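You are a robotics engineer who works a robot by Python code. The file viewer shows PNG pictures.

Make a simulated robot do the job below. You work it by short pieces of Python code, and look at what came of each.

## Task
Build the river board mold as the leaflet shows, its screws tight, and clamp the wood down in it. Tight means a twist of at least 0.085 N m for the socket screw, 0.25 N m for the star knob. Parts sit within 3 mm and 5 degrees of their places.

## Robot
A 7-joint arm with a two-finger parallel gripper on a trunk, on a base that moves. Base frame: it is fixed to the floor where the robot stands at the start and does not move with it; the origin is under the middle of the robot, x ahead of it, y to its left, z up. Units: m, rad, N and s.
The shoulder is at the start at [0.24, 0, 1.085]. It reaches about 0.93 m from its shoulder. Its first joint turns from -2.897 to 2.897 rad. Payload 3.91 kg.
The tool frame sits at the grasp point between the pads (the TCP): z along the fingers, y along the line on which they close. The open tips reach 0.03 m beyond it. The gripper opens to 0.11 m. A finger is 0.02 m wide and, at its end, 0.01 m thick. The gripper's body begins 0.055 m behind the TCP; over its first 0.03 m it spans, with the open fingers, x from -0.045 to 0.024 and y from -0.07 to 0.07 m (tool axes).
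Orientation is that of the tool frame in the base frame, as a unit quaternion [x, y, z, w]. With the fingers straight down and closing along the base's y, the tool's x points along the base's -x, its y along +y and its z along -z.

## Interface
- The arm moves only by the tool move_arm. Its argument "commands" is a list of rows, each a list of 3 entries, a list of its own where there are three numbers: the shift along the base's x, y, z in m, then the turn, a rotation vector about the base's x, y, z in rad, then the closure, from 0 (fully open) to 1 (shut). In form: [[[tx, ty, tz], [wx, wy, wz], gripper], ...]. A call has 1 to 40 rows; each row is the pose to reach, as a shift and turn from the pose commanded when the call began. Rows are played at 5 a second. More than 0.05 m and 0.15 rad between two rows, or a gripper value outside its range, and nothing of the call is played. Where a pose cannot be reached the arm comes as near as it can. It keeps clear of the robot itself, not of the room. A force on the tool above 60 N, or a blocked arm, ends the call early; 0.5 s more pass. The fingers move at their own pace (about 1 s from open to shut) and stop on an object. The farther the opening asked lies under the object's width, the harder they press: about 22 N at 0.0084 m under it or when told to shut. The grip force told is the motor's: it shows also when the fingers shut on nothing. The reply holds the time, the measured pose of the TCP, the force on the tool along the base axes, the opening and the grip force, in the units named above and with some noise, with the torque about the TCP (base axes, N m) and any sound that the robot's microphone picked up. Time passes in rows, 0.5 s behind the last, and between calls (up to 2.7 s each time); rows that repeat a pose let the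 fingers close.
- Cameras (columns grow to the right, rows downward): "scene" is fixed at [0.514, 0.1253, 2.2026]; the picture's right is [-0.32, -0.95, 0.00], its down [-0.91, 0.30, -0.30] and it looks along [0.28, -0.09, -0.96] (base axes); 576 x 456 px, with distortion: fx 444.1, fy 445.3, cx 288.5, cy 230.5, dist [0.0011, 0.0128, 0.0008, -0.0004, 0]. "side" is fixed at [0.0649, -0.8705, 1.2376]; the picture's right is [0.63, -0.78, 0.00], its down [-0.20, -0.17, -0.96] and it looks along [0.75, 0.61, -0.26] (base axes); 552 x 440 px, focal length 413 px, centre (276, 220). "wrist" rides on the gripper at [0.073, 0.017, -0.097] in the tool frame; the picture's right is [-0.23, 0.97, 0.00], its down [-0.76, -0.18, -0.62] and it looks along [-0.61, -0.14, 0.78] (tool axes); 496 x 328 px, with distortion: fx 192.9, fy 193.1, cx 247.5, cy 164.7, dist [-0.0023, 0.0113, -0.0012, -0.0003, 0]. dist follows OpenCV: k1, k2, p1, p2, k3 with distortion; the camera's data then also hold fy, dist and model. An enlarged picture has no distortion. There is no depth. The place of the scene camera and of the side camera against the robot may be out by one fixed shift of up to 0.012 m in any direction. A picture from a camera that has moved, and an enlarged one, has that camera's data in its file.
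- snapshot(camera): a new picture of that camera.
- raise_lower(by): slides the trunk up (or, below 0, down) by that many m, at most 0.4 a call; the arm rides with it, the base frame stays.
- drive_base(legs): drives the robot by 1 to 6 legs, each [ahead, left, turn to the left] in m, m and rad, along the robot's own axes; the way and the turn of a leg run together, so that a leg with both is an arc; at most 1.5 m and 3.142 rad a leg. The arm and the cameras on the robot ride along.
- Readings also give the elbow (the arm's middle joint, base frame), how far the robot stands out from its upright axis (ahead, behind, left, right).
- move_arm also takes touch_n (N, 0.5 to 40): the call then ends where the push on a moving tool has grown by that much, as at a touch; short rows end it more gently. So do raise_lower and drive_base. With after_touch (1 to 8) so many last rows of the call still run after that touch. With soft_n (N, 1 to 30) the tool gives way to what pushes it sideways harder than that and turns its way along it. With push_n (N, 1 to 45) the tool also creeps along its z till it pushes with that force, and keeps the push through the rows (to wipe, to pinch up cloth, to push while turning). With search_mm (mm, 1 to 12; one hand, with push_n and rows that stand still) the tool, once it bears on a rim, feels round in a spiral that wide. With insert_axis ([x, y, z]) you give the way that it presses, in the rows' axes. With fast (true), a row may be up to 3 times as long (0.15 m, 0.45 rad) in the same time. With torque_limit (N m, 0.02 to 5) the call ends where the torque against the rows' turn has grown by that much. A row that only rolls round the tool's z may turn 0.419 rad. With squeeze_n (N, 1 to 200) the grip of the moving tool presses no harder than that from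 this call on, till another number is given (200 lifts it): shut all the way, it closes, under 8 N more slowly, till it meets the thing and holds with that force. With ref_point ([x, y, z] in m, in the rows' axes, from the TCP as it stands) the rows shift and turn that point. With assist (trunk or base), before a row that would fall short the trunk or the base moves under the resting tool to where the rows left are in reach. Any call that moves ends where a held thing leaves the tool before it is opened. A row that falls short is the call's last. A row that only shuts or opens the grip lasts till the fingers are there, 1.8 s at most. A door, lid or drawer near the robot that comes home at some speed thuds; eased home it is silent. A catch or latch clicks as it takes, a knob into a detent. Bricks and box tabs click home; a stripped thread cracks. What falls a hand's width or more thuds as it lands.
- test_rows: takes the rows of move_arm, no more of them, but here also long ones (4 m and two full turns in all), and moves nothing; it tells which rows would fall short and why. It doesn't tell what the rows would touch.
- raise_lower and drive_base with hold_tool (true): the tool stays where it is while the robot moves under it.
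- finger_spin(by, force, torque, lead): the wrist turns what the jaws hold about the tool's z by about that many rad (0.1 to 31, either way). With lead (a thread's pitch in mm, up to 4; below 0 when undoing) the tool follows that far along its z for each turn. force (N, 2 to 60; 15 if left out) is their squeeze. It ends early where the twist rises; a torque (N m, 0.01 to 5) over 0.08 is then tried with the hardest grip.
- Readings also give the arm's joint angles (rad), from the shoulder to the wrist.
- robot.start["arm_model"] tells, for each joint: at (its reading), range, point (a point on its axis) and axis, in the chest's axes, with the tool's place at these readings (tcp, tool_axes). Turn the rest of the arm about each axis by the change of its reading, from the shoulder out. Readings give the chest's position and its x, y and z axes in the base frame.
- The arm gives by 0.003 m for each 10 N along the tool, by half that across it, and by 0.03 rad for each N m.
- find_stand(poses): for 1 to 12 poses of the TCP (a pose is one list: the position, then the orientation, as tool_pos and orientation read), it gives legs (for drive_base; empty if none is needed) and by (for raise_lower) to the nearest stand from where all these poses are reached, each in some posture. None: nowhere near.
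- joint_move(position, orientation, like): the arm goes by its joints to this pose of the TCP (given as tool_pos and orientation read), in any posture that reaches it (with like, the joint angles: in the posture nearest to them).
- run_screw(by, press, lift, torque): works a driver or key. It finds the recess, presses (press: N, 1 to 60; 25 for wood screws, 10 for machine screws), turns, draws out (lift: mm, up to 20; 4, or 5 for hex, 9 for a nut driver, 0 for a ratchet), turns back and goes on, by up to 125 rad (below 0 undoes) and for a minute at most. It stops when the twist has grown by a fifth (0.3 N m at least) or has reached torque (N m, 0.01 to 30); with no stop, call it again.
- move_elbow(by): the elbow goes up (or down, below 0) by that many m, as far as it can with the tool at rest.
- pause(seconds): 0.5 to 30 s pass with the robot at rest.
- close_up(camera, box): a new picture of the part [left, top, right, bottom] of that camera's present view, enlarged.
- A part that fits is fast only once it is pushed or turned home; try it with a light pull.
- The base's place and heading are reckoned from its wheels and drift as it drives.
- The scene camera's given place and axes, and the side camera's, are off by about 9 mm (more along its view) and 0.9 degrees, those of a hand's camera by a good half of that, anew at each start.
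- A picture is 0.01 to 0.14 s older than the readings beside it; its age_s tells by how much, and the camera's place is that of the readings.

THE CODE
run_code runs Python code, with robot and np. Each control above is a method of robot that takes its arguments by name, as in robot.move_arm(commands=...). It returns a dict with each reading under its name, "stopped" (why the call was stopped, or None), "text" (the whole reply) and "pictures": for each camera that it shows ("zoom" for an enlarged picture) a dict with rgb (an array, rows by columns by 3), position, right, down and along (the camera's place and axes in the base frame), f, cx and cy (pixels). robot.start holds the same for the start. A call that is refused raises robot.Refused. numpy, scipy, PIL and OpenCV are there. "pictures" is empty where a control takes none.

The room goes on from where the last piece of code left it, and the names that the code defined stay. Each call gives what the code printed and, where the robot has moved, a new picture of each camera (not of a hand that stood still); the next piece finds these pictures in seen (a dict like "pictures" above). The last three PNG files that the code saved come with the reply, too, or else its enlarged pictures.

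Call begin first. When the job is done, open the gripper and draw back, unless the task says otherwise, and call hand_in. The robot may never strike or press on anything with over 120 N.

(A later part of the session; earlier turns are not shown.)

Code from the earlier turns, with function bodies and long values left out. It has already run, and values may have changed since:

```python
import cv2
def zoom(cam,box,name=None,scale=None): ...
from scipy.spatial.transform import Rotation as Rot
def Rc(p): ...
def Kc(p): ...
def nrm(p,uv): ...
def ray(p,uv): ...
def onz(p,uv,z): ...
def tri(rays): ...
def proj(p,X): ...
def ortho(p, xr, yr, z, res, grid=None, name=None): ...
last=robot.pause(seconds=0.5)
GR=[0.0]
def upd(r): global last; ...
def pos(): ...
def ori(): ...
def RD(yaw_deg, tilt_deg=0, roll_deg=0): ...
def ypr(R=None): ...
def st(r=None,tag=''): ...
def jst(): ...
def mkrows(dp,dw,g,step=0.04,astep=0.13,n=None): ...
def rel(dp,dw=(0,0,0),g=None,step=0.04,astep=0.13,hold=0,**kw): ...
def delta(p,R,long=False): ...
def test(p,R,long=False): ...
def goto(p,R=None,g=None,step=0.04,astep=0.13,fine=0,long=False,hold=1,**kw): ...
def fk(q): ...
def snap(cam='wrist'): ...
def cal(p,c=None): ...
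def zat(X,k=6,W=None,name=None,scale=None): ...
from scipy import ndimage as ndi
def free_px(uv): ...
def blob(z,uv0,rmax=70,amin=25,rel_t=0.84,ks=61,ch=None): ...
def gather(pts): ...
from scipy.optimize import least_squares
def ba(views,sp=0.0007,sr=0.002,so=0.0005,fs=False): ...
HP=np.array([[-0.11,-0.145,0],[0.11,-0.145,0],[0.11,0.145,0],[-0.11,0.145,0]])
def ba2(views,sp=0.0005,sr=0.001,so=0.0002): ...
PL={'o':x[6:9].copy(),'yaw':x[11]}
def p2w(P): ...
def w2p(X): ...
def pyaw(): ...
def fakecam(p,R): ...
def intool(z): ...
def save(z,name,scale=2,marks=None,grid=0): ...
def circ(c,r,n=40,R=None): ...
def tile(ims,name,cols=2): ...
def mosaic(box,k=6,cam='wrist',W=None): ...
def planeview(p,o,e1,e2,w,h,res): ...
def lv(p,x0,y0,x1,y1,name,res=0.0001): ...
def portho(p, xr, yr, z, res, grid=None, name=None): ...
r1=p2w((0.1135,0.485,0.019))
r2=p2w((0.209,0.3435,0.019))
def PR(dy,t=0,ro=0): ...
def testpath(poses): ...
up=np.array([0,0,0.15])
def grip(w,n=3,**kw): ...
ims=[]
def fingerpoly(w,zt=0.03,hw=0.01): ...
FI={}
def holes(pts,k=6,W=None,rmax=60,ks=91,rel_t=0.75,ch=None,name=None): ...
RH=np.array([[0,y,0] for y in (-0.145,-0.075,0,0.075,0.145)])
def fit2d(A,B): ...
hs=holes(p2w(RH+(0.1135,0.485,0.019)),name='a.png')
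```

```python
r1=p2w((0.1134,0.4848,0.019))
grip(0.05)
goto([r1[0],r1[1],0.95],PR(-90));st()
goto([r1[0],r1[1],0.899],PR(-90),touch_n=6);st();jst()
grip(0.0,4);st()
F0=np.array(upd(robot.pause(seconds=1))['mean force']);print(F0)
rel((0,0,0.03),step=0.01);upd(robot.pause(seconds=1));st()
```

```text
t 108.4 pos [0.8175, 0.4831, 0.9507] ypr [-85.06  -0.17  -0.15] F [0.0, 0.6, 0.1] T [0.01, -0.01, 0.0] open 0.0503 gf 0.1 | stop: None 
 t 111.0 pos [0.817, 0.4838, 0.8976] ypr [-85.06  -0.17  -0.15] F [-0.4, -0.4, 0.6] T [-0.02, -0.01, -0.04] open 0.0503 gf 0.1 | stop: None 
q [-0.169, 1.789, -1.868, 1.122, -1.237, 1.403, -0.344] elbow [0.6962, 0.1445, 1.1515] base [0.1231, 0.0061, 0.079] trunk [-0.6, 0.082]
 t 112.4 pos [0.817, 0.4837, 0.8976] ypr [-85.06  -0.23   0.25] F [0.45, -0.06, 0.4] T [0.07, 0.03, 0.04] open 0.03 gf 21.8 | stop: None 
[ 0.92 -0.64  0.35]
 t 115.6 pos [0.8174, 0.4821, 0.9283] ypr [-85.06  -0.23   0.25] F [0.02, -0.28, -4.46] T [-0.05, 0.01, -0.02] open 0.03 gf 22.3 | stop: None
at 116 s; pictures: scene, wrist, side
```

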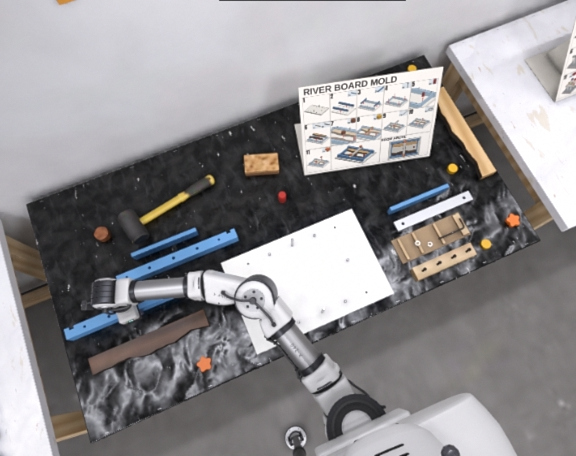

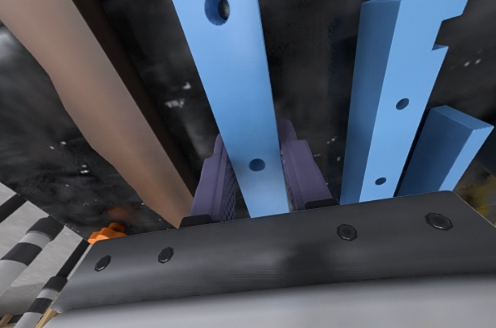

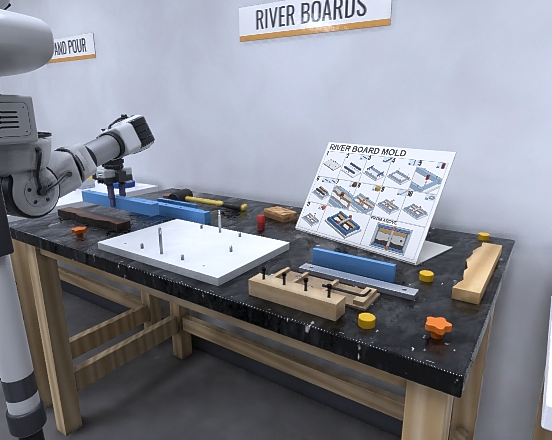

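```python
def seg(a,b,n=20):
    a=np.array(a,float);b=np.array(b,float);s=np.linspace(0,1,n)[:,None];d=(b-a)/np.linalg.norm(b-a)
    return np.c_[a+(b-a)*s,np.tile(d,(n,1))]
def ring(c,r,n=36,a0=0,a1=360):
    a=np.radians(np.linspace(a0,a1,n,endpoint=(a1-a0)<360));return np.c_[c[0]+r*np.cos(a),c[1]+r*np.sin(a),c[2]+0*a,-np.sin(a),np.cos(a),0*a]
def xf(x,P): return Rot.from_euler('xyz',x[3:6]).apply(P)+x[:3]
def edgefit(pics,model,x0,free,rads=(14,7,3),ch=None,name=None,sig=1.0,minc=2.0,pol=0,verbose=True,scale=1):
    # model: array (n,6) or function(x, pic)->array, in object frame; x=[t(3), euler xyz(3), extra...]
    if isinstance(pics,dict): pics=[pics]
    x=np.array(x0,float);free=list(free)
    mf=model if callable(model) else (lambda x,p:model)
    gs=[]
    for p in pics:
        g=p['rgb'].astype(np.float32)
        if ch is not None: g=ch(g)[...,None]
        gs.append(ndi.gaussian_filter(g,(sig,sig,0)))
    for rad in rads:
        data=[]
        for p,g in zip(pics,gs):
            m=mf(x,p);uv=proj(p,xf(x,m[:,:3]));uv2=proj(p,xf(x,m[:,:3]+1e-4*m[:,3:]))
            t=uv2-uv;t/=np.linalg.norm(t,axis=1)[:,None]+1e-12;n=np.c_[-t[:,1],t[:,0]]
            s=np.arange(-rad-1,rad+1.01,0.25);pts=uv[:,None]+n[:,None]*s[None,:,None]
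            H,Wd=g.shape[:2];ok=((pts[...,0]>2)&(pts[...,0]<Wd-3)&(pts[...,1]>2)&(pts[...,1]<H-3)).all(1)
            pr=np.stack([ndi.map_coordinates(g[...,c],[pts[...,1],pts[...,0]],order=1,mode='nearest') for c in range(g.shape[2])],-1)
            d=(pr[:,8:]-pr[:,:-8])/2;sd=s[4:-4]
            mag=np.linalg.norm(d,axis=2) if pol==0 else pol*d.mean(2)
            k=mag.argmax(1);ok&=(mag.max(1)>minc)&(k>0)&(k<len(sd)-1)
            data.append((p,ok,uv+n*sd[k][:,None],n))
        def res(v):
            y=x.copy();y[free]=v;o=[]
            for p,ok,e,n in data:
                m=mf(y,p);o.append(((proj(p,xf(y,m[:,:3]))-e)*n).sum(1)[ok])
            return np.concatenate(o)
        s_=least_squares(res,x[free],x_scale=1e-3,loss='cauchy',f_scale=max(0.7,rad/6),diff_step=None)
        x[free]=s_.x
    r=res(x[free])
    if verbose: print('fit n',len(r),'inl',int((abs(r)<1.5).sum()),'med',round(float(np.median(abs(r))),2),'t mm',(x[:3]*1e3).round(2),'rot deg',np.degrees(x[3:6]).round(2),'extra',(x[6:]*1e3).round(2))
    if name:
        ims=[]
        for p,ok,e,n in data:
            im=np.ascontiguousarray(cv2.resize(p['rgb'],None,fx=scale,fy=scale,interpolation=cv2.INTER_CUBIC));m=mf(x,p)
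            for q,o in zip(proj(p,xf(x,m[:,:3])),ok):
                if abs(q).max()<5000: cv2.circle(im,tuple(int(round(((a+.5)*scale-.5)*16)) for a in q),20,(0,255,0) if o else (255,0,0),-1,cv2.LINE_AA,4)
            ims.append(im)
        tile(ims,name,2 if len(ims)>1 else 1)
    return x
def inplate(p):
    q=dict(p);Ri=Rot.from_euler('z',-PL['yaw']);q['position']=w2p(p['position'])
    for k in ('right','down','along'): q[k]=Ri.apply(p[k])
    return q
rel((0,0,0.12));upd(robot.pause(seconds=0.5));st()
def rail_inhand(name='a.png'):
    z=intool(mosaic([165,0,310,225],k=4))
    mod=lambda x,p:np.r_[seg((-0.025,0.015,0),(0.085,0.015,0),50),seg((-0.025,-0.015,0),(0.085,-0.015,0),50),ring((0,0,0),x[6]),ring((0.075,0,0),x[7])]
    return edgefit(z,mod,[0,0,-0.003,0,0,0,0.005,0.0045],[0,1,2,4,5,6,7],name=name,ch=lambda g:g[...,1]+g[...,2]-g[...,0])
xr=rail_inhand()
```

```text
t 117.2 pos [0.8173, 0.4855, 1.0479] ypr [-85.06   0.01   0.16] F [-0.07, -0.1, -4.38] T [-0.02, 0.01, -0.01] open 0.03 gf 22.1 | stop: None 
fit n 149 inl 143 med 0.23 t mm [-0.51 -0.07 -2.43] rot deg [ 0.   -0.31 -0.05] extra [4.9  4.54]
at 117 s; pictures: scene, wrist, side, a.png
```

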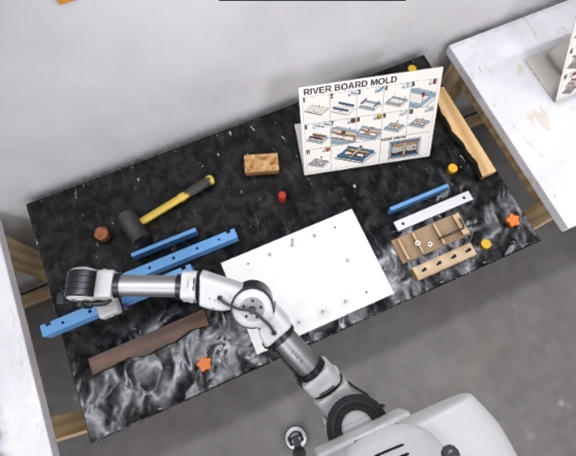

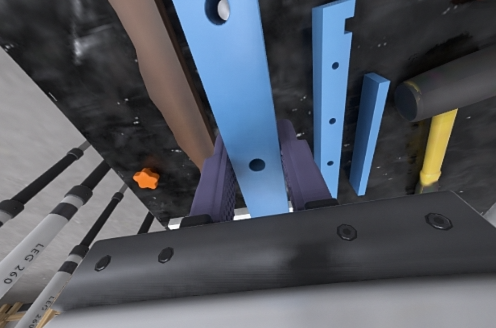

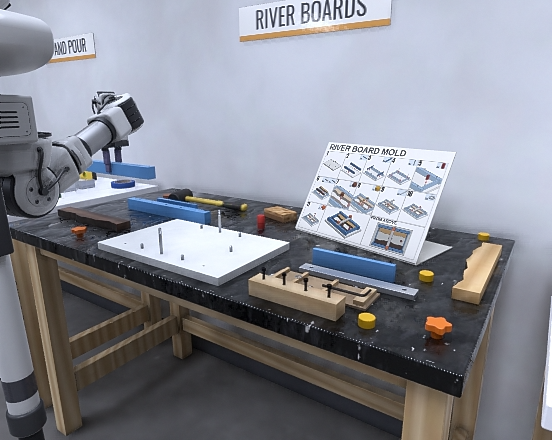

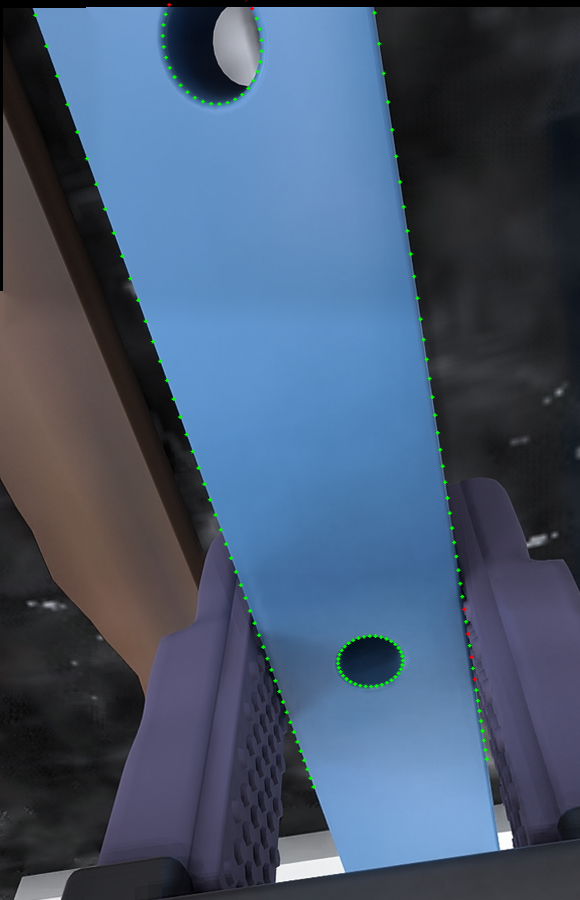

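```python
def tcp_for(Xw,R,inh): return np.array(Xw)-R.apply(inh)
R=PR(-90)
tgt=tcp_for(p2w((-0.11,0,0.04)),R,xr[:3]);print(tgt)
goto([tgt[0],tgt[1],1.05],R,step=0.03);st()
goto([tgt[0],tgt[1],0.998],R,step=0.02);upd(robot.pause(seconds=0.5));st();jst()
M=mosaic([0,0,496,240],k=2.5)
PLATE=[(-0.145,-0.22,0),(0.145,-0.22,0),(0.145,0.22,0),(-0.145,0.22,0),(-0.145,-0.22,0)]
def dens(P,n=20): 
    P=np.array(P,float);return np.concatenate([np.linspace(P[i],P[i+1],n) for i in range(len(P)-1)])
def clipfront(z,P):
    c=(P-z['position'])@Rc(z);return P[c[:,2]>0.02]
save(inplate(M),'a.png',1,[clipfront(inplate(M),dens(PLATE[i:i+2])) for i in (0,1,3)]+[circ(h,0.003) for h in HP[:2]]+[circ((0.11,0,0),0.004),circ((0.11,0,0.068),0.004),circ((0,-0.135,0),0.004)]);
```

```text
[ 0.6367 -0.0194  0.9185]
 t 121.3 pos [0.6364, -0.0219, 1.0529] ypr [-84.97   0.01   0.16] F [0.0, 0.7, -4.4] T [0.0, -0.02, 0.0] open 0.03 gf 22.0 | stop: None 
 t 122.9 pos [0.6362, -0.0192, 0.9963] ypr [-85.06   0.08   0.08] F [0.04, 0.05, -4.6] T [0.0, -0.02, -0.01] open 0.03 gf 22.0 | stop: None 
q [1.517, 1.745, -1.216, 2.475, -1.182, 1.648, -0.571] elbow [0.4393, -0.3231, 1.1615] base [0.1231, 0.0062, 0.079] trunk [-0.6, 0.082]
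at 123 s; pictures: scene, wrist, side, a.png
```

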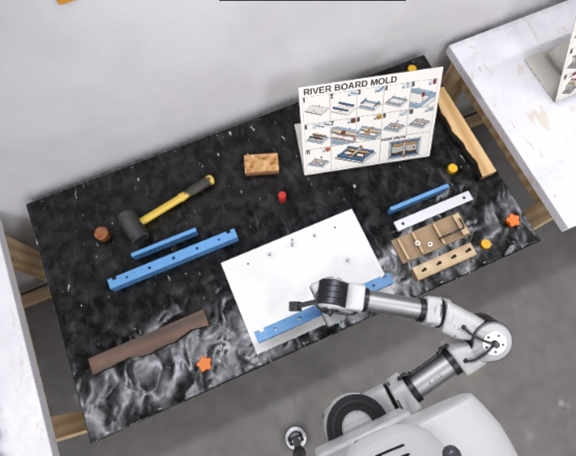

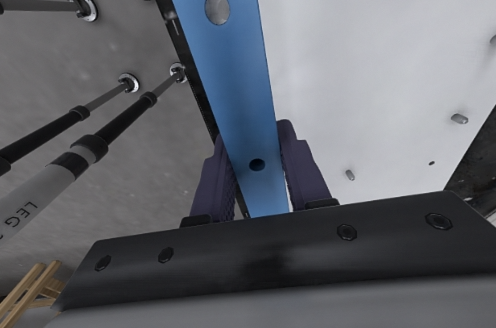

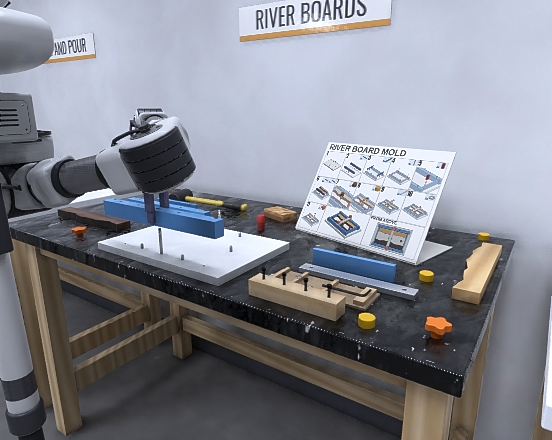

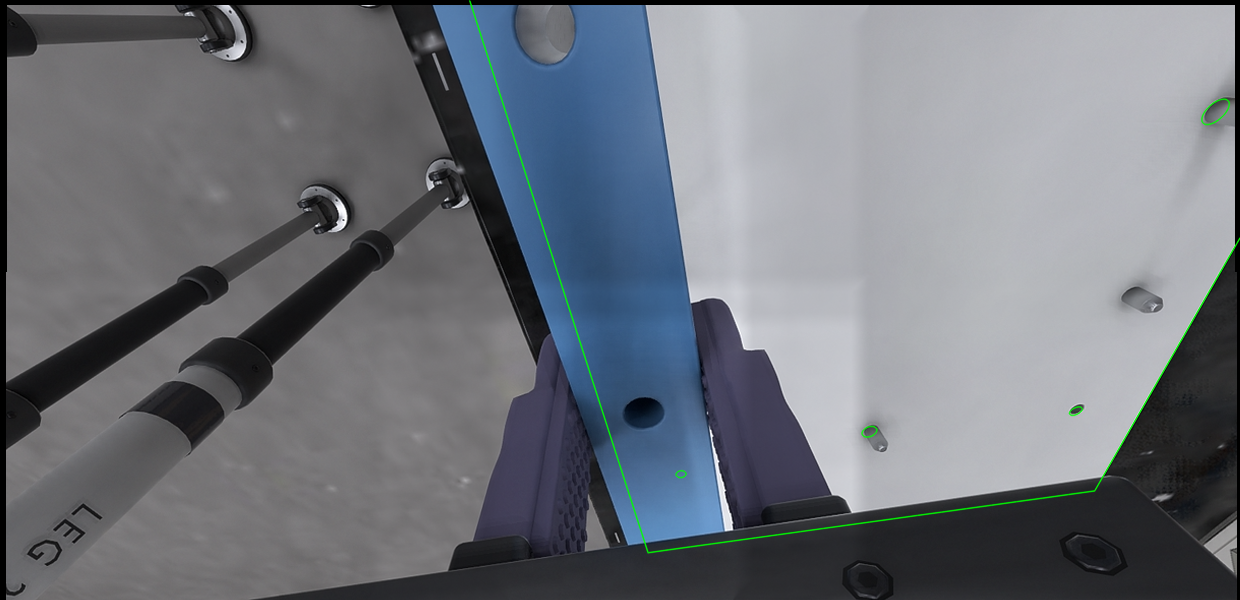

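```python
r=rel((0,0,-0.03),step=0.004,touch_n=4);st();print(r['text'][:0])
upd(robot.pause(seconds=0.5));st()
if not r['stopped']:
    r=rel((0,0,-0.028),step=0.004,touch_n=4);st()
    upd(robot.pause(seconds=0.5));st()
z=zat(p2w((-0.11,0.075,0.013)),4,name='a.png',scale=2)
zoom('side',[100,180,240,290],'b.png',1.5);
```

```text
t 125.0 pos [0.637, -0.0187, 0.9655] ypr [-85.22   0.07  -0.25] F [0.2, 0.1, -3.9] T [0.04, -0.03, -0.01] open 0.03 gf 21.9 | stop: None 

 t 125.5 pos [0.637, -0.0187, 0.9656] ypr [-85.22   0.08  -0.08] F [0.12, -0.27, -4.18] T [0.0, 0.02, -0.03] open 0.03 gf 21.5 | stop: None 
 t 127.3 pos [0.6373, -0.0197, 0.9374] ypr [-85.22   0.07  -0.25] F [0.0, -0.6, -3.7] T [-0.01, 0.0, 0.02] open 0.03 gf 22.3 | stop: None 
 t 127.8 pos [0.6372, -0.0197, 0.9376] ypr [-85.22   0.08  -0.08] F [-0.46, 0.11, -4.4] T [-0.02, -0.03, -0.02] open 0.03 gf 21.9 | stop: None
at 128 s; pictures: scene, wrist, side, a.png, b.png
```

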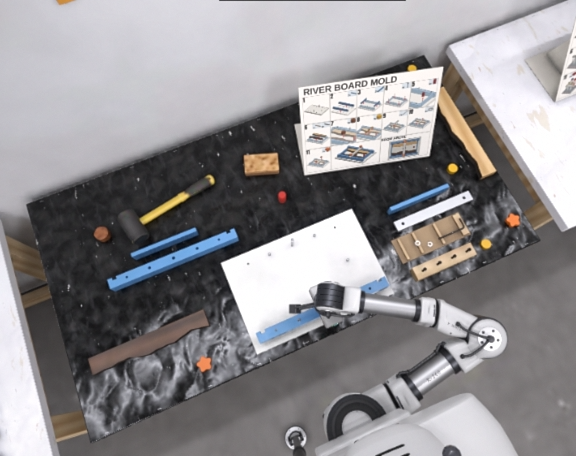

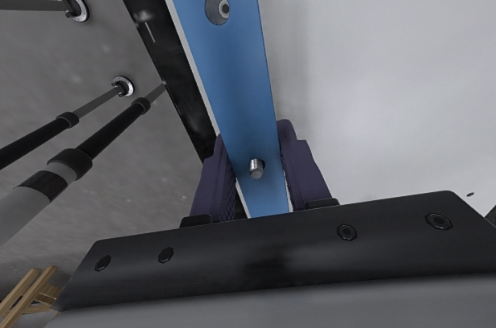

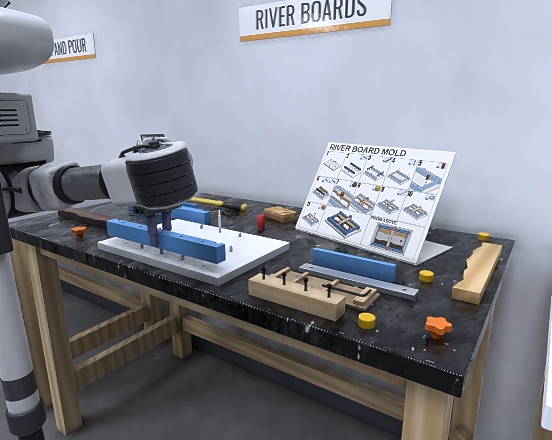

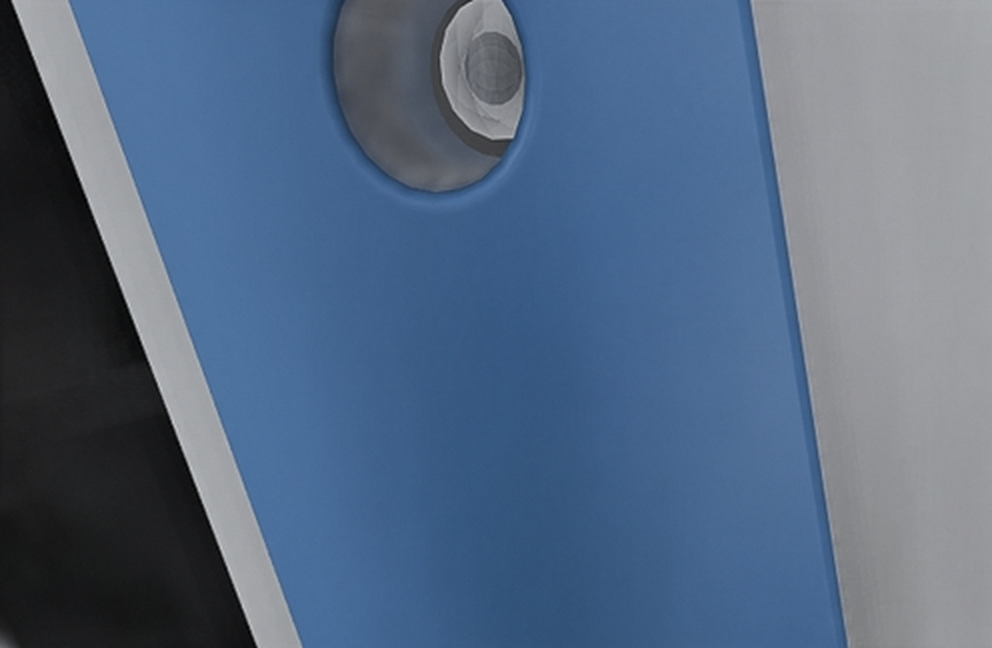

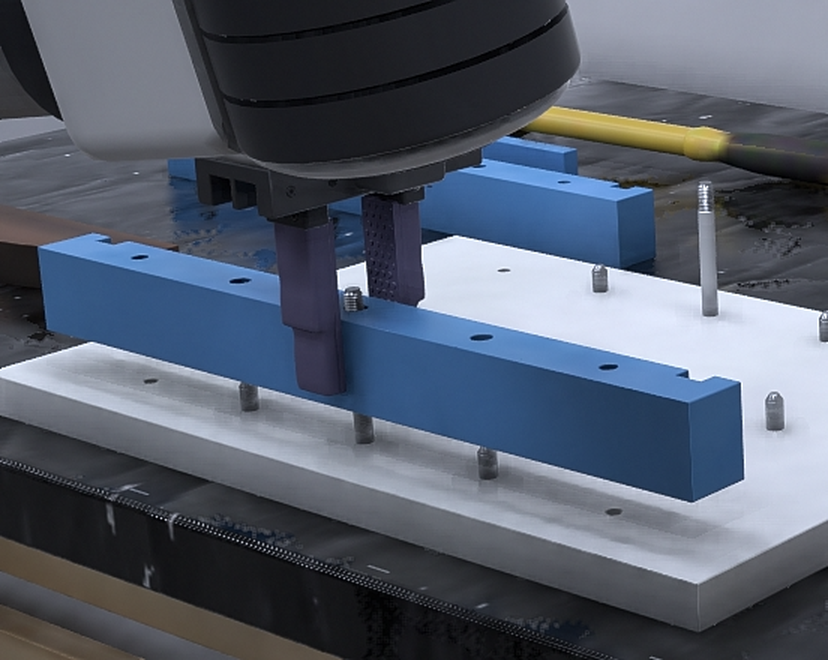

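```python
r=rel((0,0,-0.024),step=0.002,touch_n=10);st();print(r['text'])
upd(robot.pause(seconds=0.5));st()
zoom('side',[100,180,240,290],'b.png',1.5);
```

```text
t 131.0 pos [0.6356, -0.0202, 0.9186] ypr [-85.06  -0.17  -0.15] F [0.0, -0.1, -2.9] T [0.02, -0.01, -0.01] open 0.03 gf 21.7 | stop: stopped in row 12: the force on the tool changed by as much as was asked; the commanded pose now lies on the row's line, as far along as the tool got 
time_s: 131.0
tool_pos: [0.6356, -0.0202, 0.9186]
orientation: [0.676, 0.737, 0.0, -0.002]
contact_force: [0.0, -0.1, -2.9]
torque: [0.02, -0.01, -0.01]
opening: 0.03
gripper_force: 21.7
joint angles: [1.518, 1.665, -1.461, 2.534, -1.424, 1.553, -0.557]
elbow: [0.4435, -0.3261, 1.1209]
joints allow a turn about the tool's z of: [3.491, -2.443]
trunk travel left (down, up): [-0.601, 0.081]
robot x, y, heading: [0.1231, 0.0062, 0.079]
stands out: [0.568, 0.34, 0.34, 0.424]
chest position: [0.2606, 0.0156, 1.0858]
chest axes: [[0.9967, 0.0814, -0.0001], [-0.0814, 0.9967, 0.0], [0.0001, 0.0, 1.0]]
stopped in row 12: the force on the tool changed by as much as was asked; the commanded pose now lies on the row's line, as far along as the tool got
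 t 131.5 pos [0.6356, -0.0202, 0.9186] ypr [-85.06  -0.17  -0.15] F [-0.32, 0.04, -3.05] T [0.02, -0.06, -0.02] open 0.03 gf 22.3 | stop: None
at 132 s; pictures: scene, wrist, side, b.png
```

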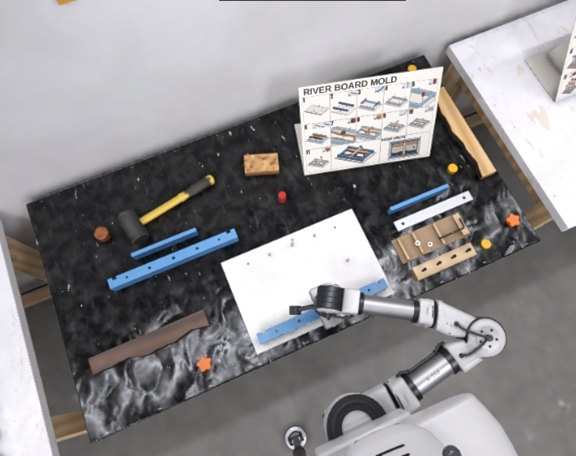

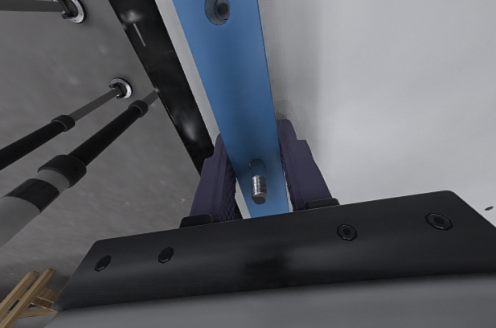

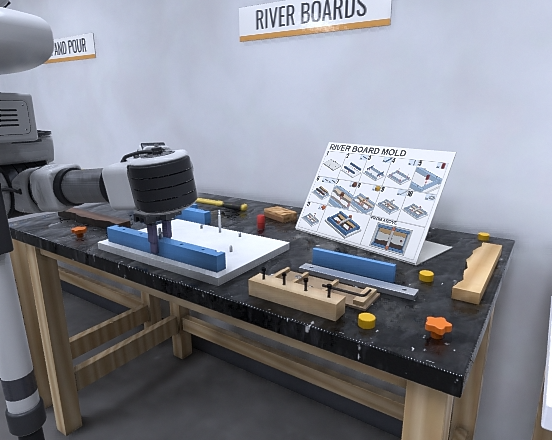

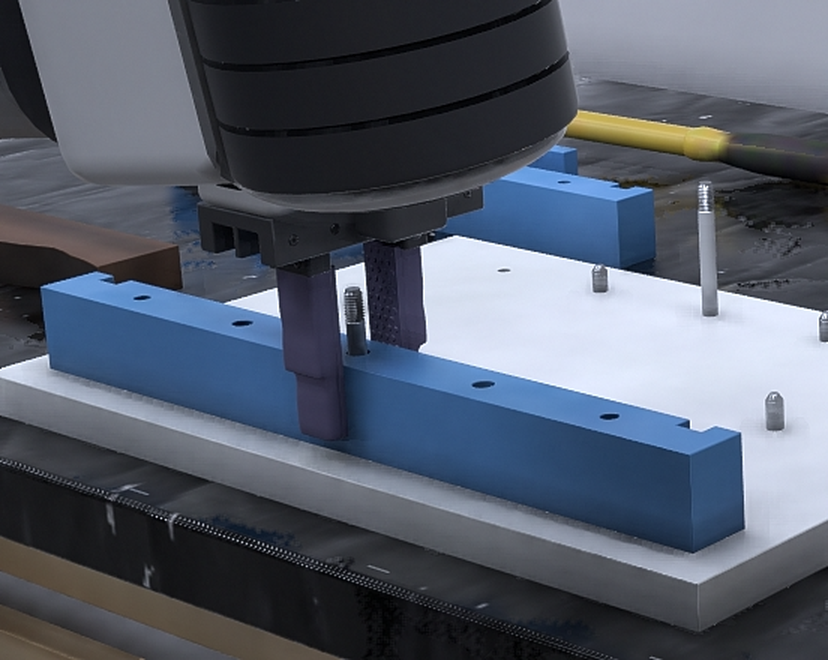

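```python
grip(0.05);st()
rel((0,0,0.04),step=0.01);rel((0,0,0.08));st()
goto(r2+[0,0,0.125],PR(-90),g=1-0.06/0.11);upd(robot.pause(seconds=0.5));st();jst()
hs=holes(p2w(RH+(0.209,0.3435,0.0195)))
for i,(z,uv,sz) in hs.items():
    X=onz(z,uv,0.9005);print(i,w2p(X))
```

```text
t 133.3 pos [0.6373, -0.0192, 0.9186] ypr [-85.06  -0.25  -0.23] F [-0.05, 0.65, -0.46] T [0.02, -0.01, 0.03] open 0.0499 gf 0.1 | stop: None 
 t 135.3 pos [0.6376, -0.0188, 1.0395] ypr [-85.06  -0.17  -0.15] F [-0.6, -0.2, -0.7] T [-0.01, -0.05, 0.01] open 0.0499 gf 0.0 | stop: None 
 t 138.9 pos [0.9236, 0.3488, 1.0225] ypr [-85.06   0.08  -0.08] F [-0.03, -0.18, -0.01] T [-0.03, 0.01, 0.02] open 0.0601 gf 0.0 | stop: None 
q [0.073, 1.857, -1.644, 1.004, -1.29, 1.665, -0.642] elbow [0.7068, 0.0636, 1.1835] base [0.1231, 0.0062, 0.079] trunk [-0.601, 0.081]
0 [0.2097 0.1973 0.0195]
1 [0.2096 0.2678 0.0195]
2 [0.2096 0.3433 0.0195]
at 139 s; pictures: scene, wrist, side, 437_zoom.png, 438_zoom.png, 439_zoom.png
```

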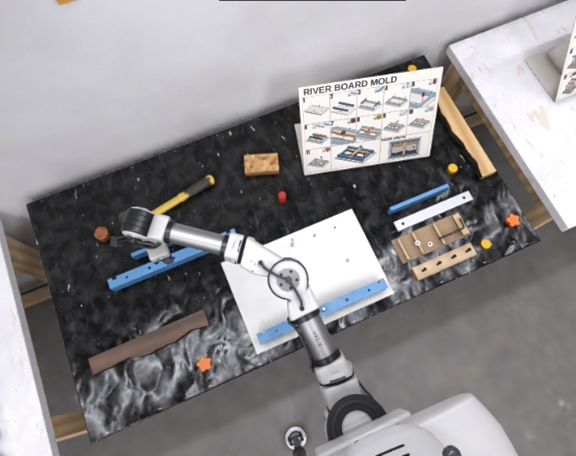

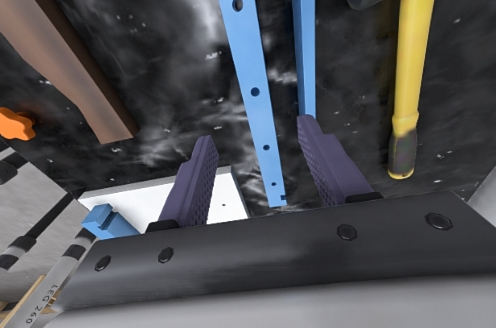

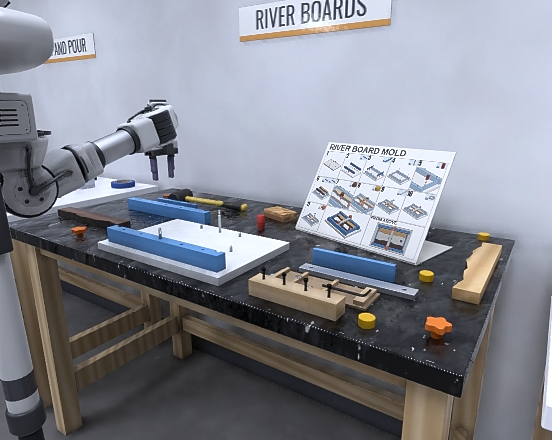

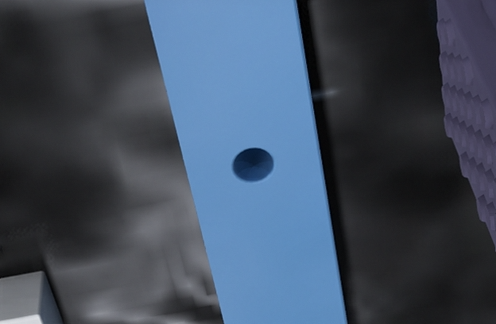

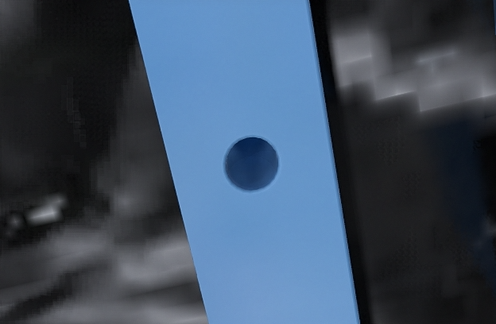

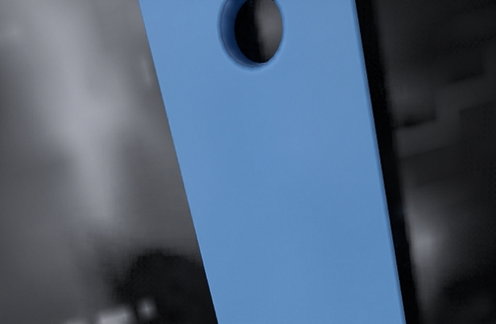

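```python
r2=p2w((0.2095,0.3434,0.019))
grip(0.046)
goto([r2[0],r2[1],0.95],PR(-90));st()
r=goto([r2[0],r2[1],0.898],PR(-90),touch_n=6);st()
if not r['stopped']:
    grip(0.0,4);st()
    rel((0,0,0.03),step=0.01);upd(robot.pause(seconds=1));st()
    rel((0,0,0.12),step=0.03)
    goto([0.84,0.20,1.05],PR(-90),step=0.03);st()
    rel((0,0,0),(0,0,-np.pi),astep=0.1);st();jst()
    upd(robot.pause(seconds=0.5))
    xr=rail_inhand()
```

```text
t 140.9 pos [0.9236, 0.3492, 0.9487] ypr [-85.06   0.08  -0.08] F [-0.3, -1.0, 0.6] T [0.02, 0.0, 0.0] open 0.0459 gf 0.0 | stop: None 
 t 143.3 pos [0.9258, 0.3501, 0.8998] ypr [-85.06   0.08  -0.08] F [0.4, 0.0, -1.1] T [-0.01, 0.0, 0.01] open 0.0459 gf 0.1 | stop: None 
 t 144.7 pos [0.9257, 0.35, 0.8999] ypr [-85.06   0.08  -0.08] F [-0.34, 0.19, 0.06] T [-0.05, -0.02, 0.02] open 0.03 gf 21.8 | stop: None 
 t 146.8 pos [0.9275, 0.3511, 0.9302] ypr [-85.06   0.08  -0.08] F [-0.13, 0.04, -4.32] T [0.01, 0.01, 0.04] open 0.03 gf 22.1 | stop: None 
 t 149.8 pos [0.8417, 0.2001, 1.0501] ypr [-84.89   0.08   0.08] F [-0.1, 0.1, -4.1] T [-0.02, 0.02, -0.03] open 0.03 gf 22.7 | stop: None 
 t 156.6 pos [0.841, 0.1992, 1.0506] ypr [95.11 -0.15  0.17] F [-0.8, -0.3, -4.8] T [-0.01, 0.0, 0.02] open 0.03 gf 21.4 | stop: None 
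q [0.614, 1.96, -1.487, 1.655, -1.173, 1.621, 2.63] elbow [0.6645, -0.1134, 1.2258] base [0.1231, 0.0062, 0.079] trunk [-0.601, 0.081]
fit n 154 inl 129 med 0.28 t mm [-0.4  -0.11 -0.7 ] rot deg [ 0.   -0.07 -0.03] extra [4.91 4.56]
at 157 s; pictures: scene, wrist, side, a.png
```

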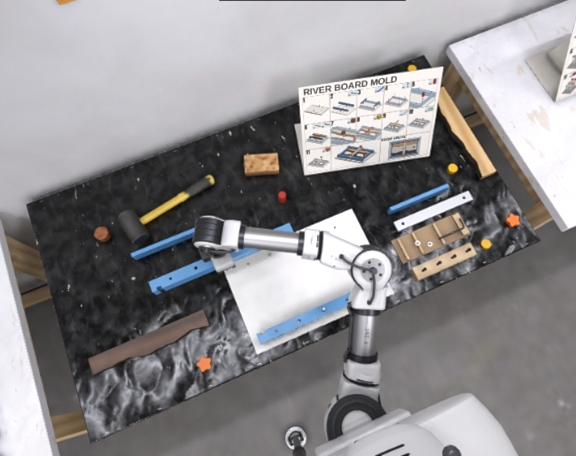

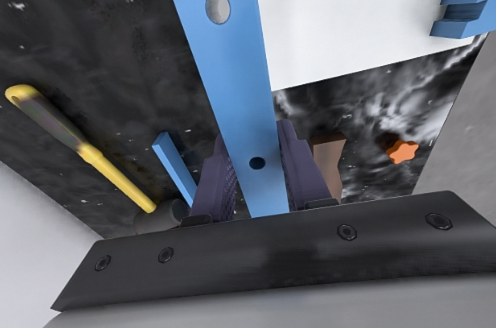

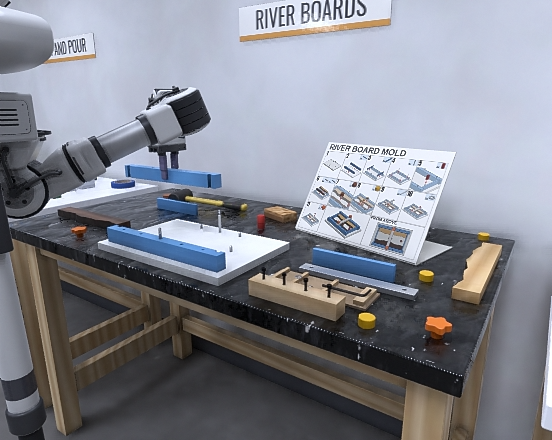

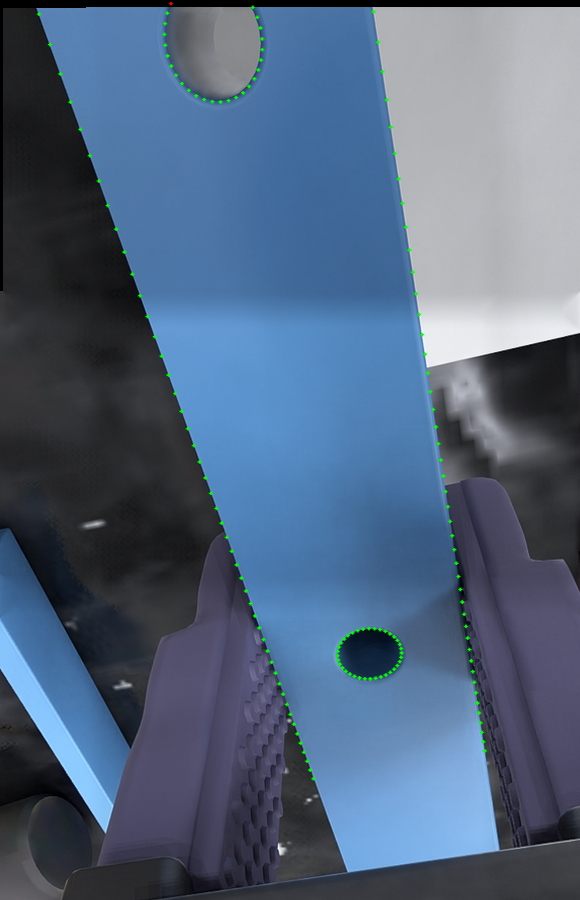

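```python
R=PR(90)
tgt=tcp_for(p2w((0.11,0,0.04)),R,xr[:3]);print(tgt)
goto([tgt[0],tgt[1],1.03],R,step=0.03);st()
goto([tgt[0],tgt[1],1.0],R,step=0.01);upd(robot.pause(seconds=0.5));st();jst()
M=mosaic([0,0,496,240],k=2.5)
save(inplate(M),'a.png',1,[clipfront(inplate(M),dens(PLATE[i:i+2])) for i in (1,2,3)]+[circ(h,0.003) for h in HP[2:]]+[circ((-0.11,y,0.04),0.0045) for y in (0,0.075,0.145)]+[circ((0.11,0.075,0.013),0.002)]);
print(w2p(pos()+ori().apply(xr[:3])))
```

```text
[ 0.8558 -0.0013  0.9203]
 t 158.8 pos [0.8545, -0.003, 1.0274] ypr [94.78 -0.07  0.25] F [0.3, 0.4, -4.5] T [-0.02, 0.02, 0.02] open 0.03 gf 21.9 | stop: None 
 t 160.3 pos [0.8559, 0.0011, 1.0025] ypr [94.78 -0.01 -0.32] F [0.26, -0.01, -4.21] T [0.01, 0.02, 0.01] open 0.03 gf 21.8 | stop: None 
q [1.051, 1.845, -1.477, 1.773, -1.288, 1.599, 2.309] elbow [0.5858, -0.2409, 1.185] base [0.1231, 0.0062, 0.079] trunk [-0.601, 0.081]
[0.1103 0.0024 0.1222]
at 160 s; pictures: scene, wrist, side, a.png
```

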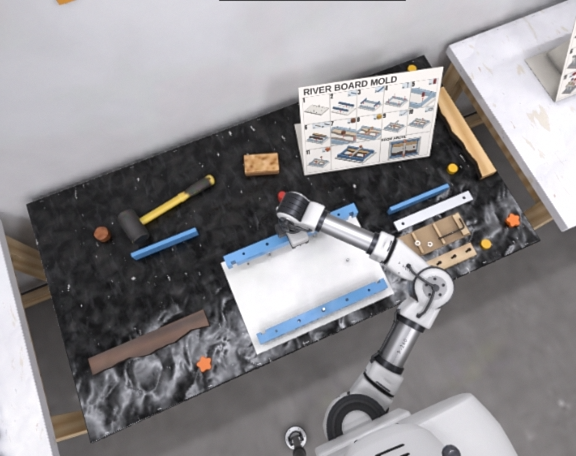

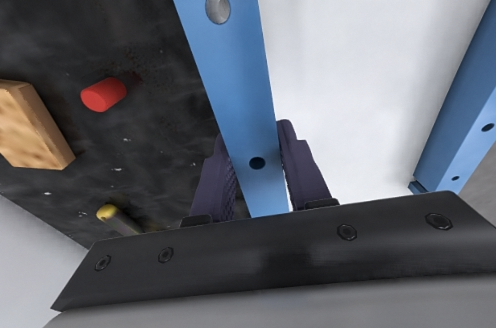

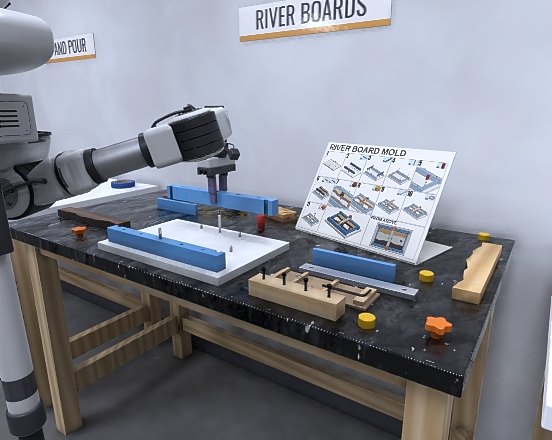

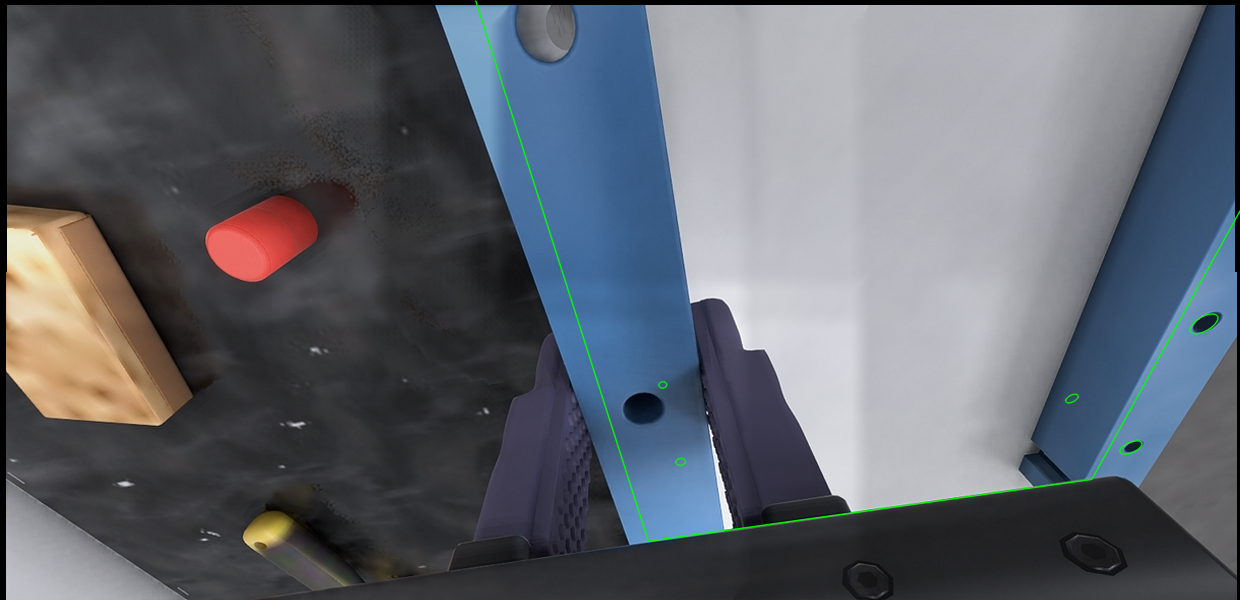

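```python
def pv(v): return Rot.from_euler('z',PL['yaw']).apply(np.array(v,float))
rel(pv((-0.0002,-0.002,-0.005)),hold=2);upd(robot.pause(seconds=0.5));print(w2p(pos()+ori().apply(xr[:3])),ypr())
e=w2p(pos()+ori().apply(xr[:3]))-(0.11,0,0)
if np.hypot(*e[:2])<0.0012:
    r=rel((0,0,-0.03),step=0.003,touch_n=4);st()
    if not r['stopped']:
        r=rel((0,0,-0.026),step=0.004,touch_n=4);st()
    upd(robot.pause(seconds=0.5));st()
    z=zat(p2w((0.11,-0.075,0.013)),4,name='a.png',scale=2)
```

```text
[ 0.1106 -0.0003  0.116 ] [94.782  -0.0135 -0.3238]
 t 163.9 pos [0.8565, -0.0019, 0.9673] ypr [94.78 -0.01 -0.32] F [-0.2, -0.7, -4.3] T [-0.05, 0.02, -0.01] open 0.03 gf 22.1 | stop: None 
 t 165.8 pos [0.856, -0.0007, 0.9415] ypr [94.78  0.06 -0.41] F [1.4, 0.4, -3.4] T [-0.02, -0.02, 0.0] open 0.03 gf 22.2 | stop: None 
 t 166.3 pos [0.8561, -0.0007, 0.9416] ypr [94.78 -0.02 -0.49] F [-0.08, -0.09, -4.6] T [0.01, 0.0, 0.01] open 0.03 gf 22.1 | stop: None
at 166 s; pictures: scene, wrist, side, a.png
```

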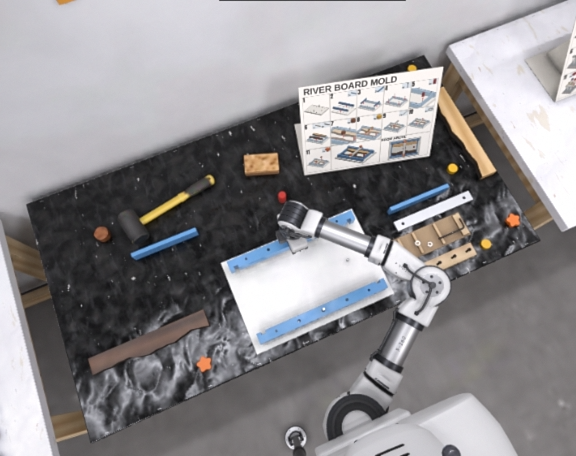

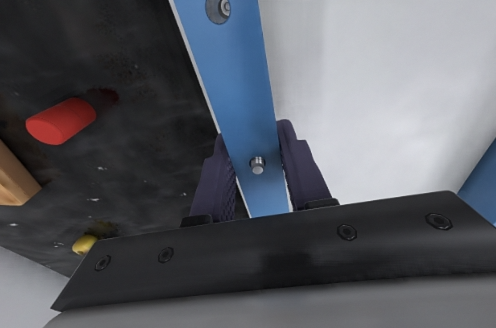

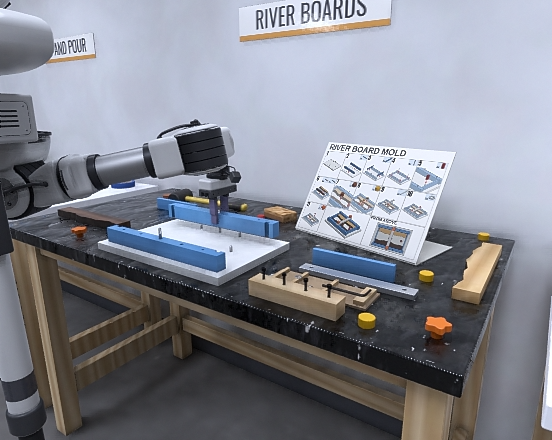

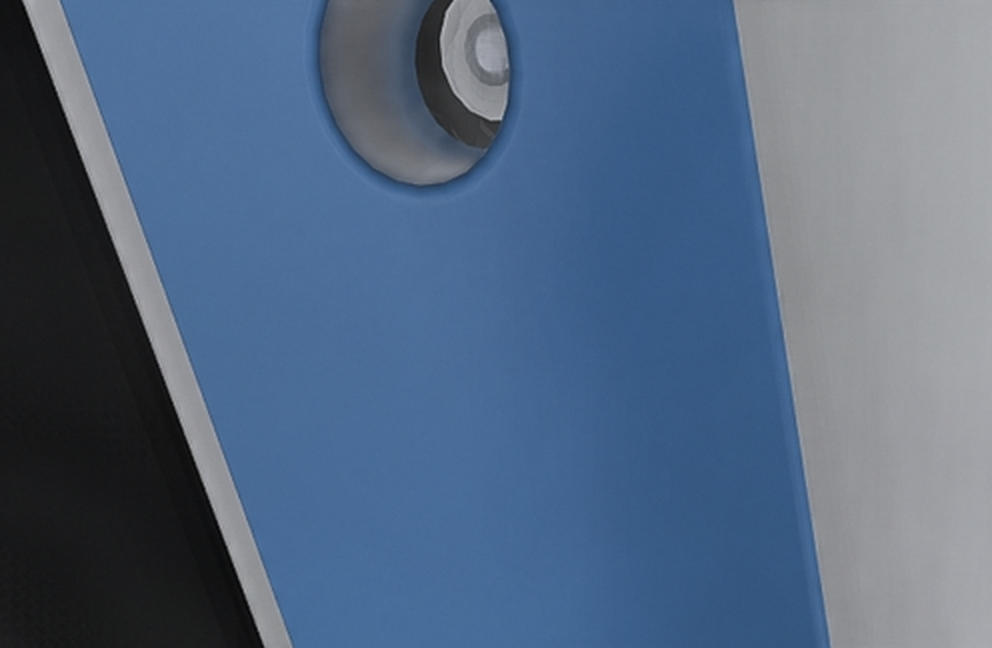

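```python
r=rel((0,0,-0.026),step=0.002,touch_n=10);st()
upd(robot.pause(seconds=0.5));st()
if pos()[2]<0.9225:
    grip(0.05);rel((0,0,0.04),step=0.01);rel((0,0,0.08));st()
zoom('side',[100,180,300,290],'b.png',1.8);
```

```text
t 169.7 pos [0.856, -0.0018, 0.9196] ypr [94.94  0.06 -0.41] F [-0.6, -0.8, -2.1] T [0.04, 0.04, 0.05] open 0.03 gf 21.6 | stop: stopped in row 13: the force on the tool changed by as much as was asked; the commanded pose now lies on the row's line, as far along as the tool got 
 t 170.2 pos [0.856, -0.0018, 0.9196] ypr [94.78  0.07 -0.25] F [-0.07, -0.48, -2.74] T [0.05, 0.03, 0.08] open 0.03 gf 21.9 | stop: None 
 t 173.6 pos [0.8556, -0.0002, 1.0398] ypr [94.94 -0.01 -0.32] F [-0.1, -0.3, 0.5] T [0.01, 0.0, -0.04] open 0.0499 gf 0.0 | stop: None
at 174 s; pictures: scene, wrist, side, b.png
```

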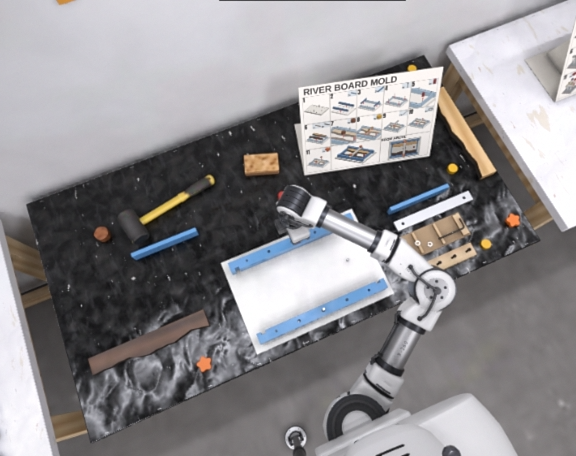

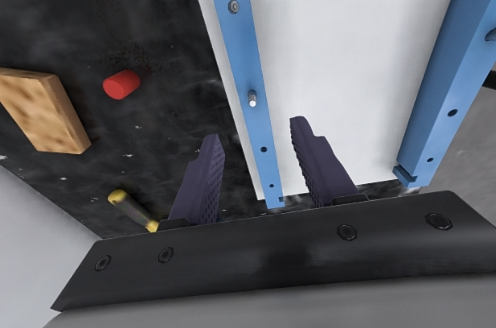

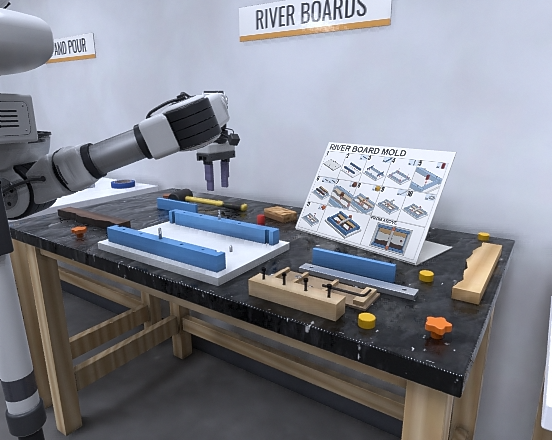

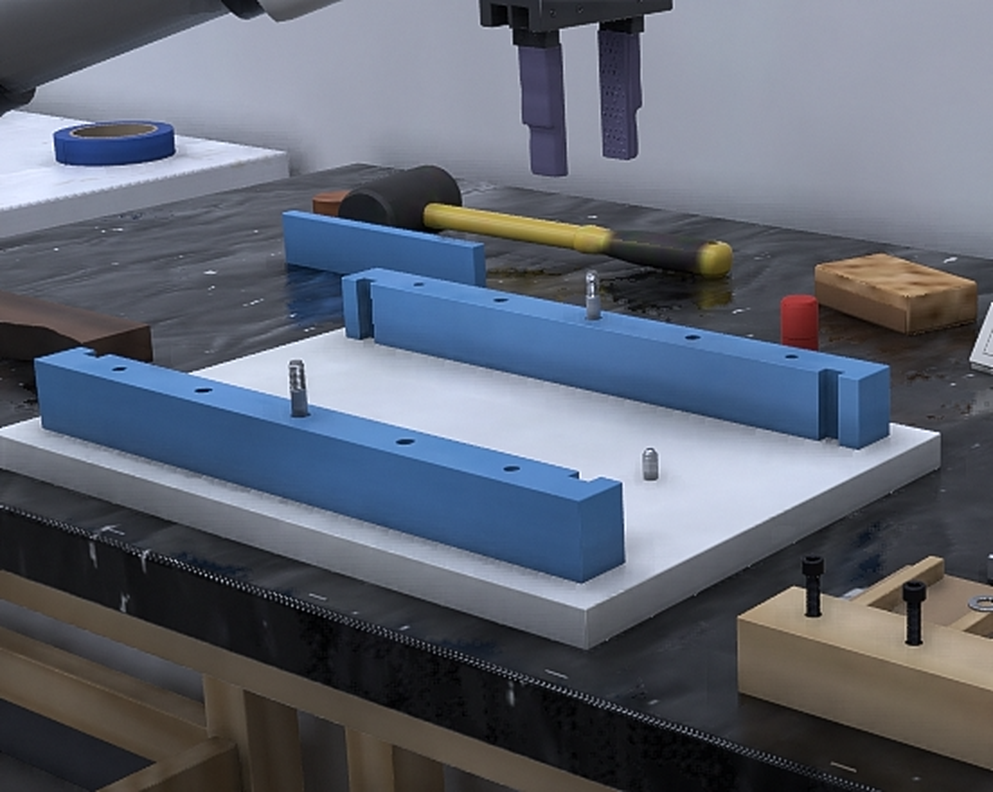

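```python
rel((-0.08,0.0,0.06),(0,0,np.pi),g=0.0);goto(p2w((-0.02,0,0.27)),PR(0,-8));upd(robot.pause(seconds=1));st();jst()
MA=mosaic([40,0,440,230],k=5)
portho(MA,(-0.16,0.16),(-0.235,0.235),0.04,0.0003,None,'a.png');
```

```text
t 183.2 pos [0.7273, -0.0109, 1.1522] ypr [ 4.7  -7.81 -0.14] F [-0.22, -0.05, -0.28] T [-0.02, -0.05, -0.01] open 0.1094 gf 0.2 | stop: None 
q [1.211, 1.93, -1.079, 1.887, -0.937, 1.974, -2.25] elbow [0.5333, -0.2615, 1.2272] base [0.1231, 0.0062, 0.079] trunk [-0.6, 0.082]
at 183 s; pictures: scene, wrist, side, a.png
```

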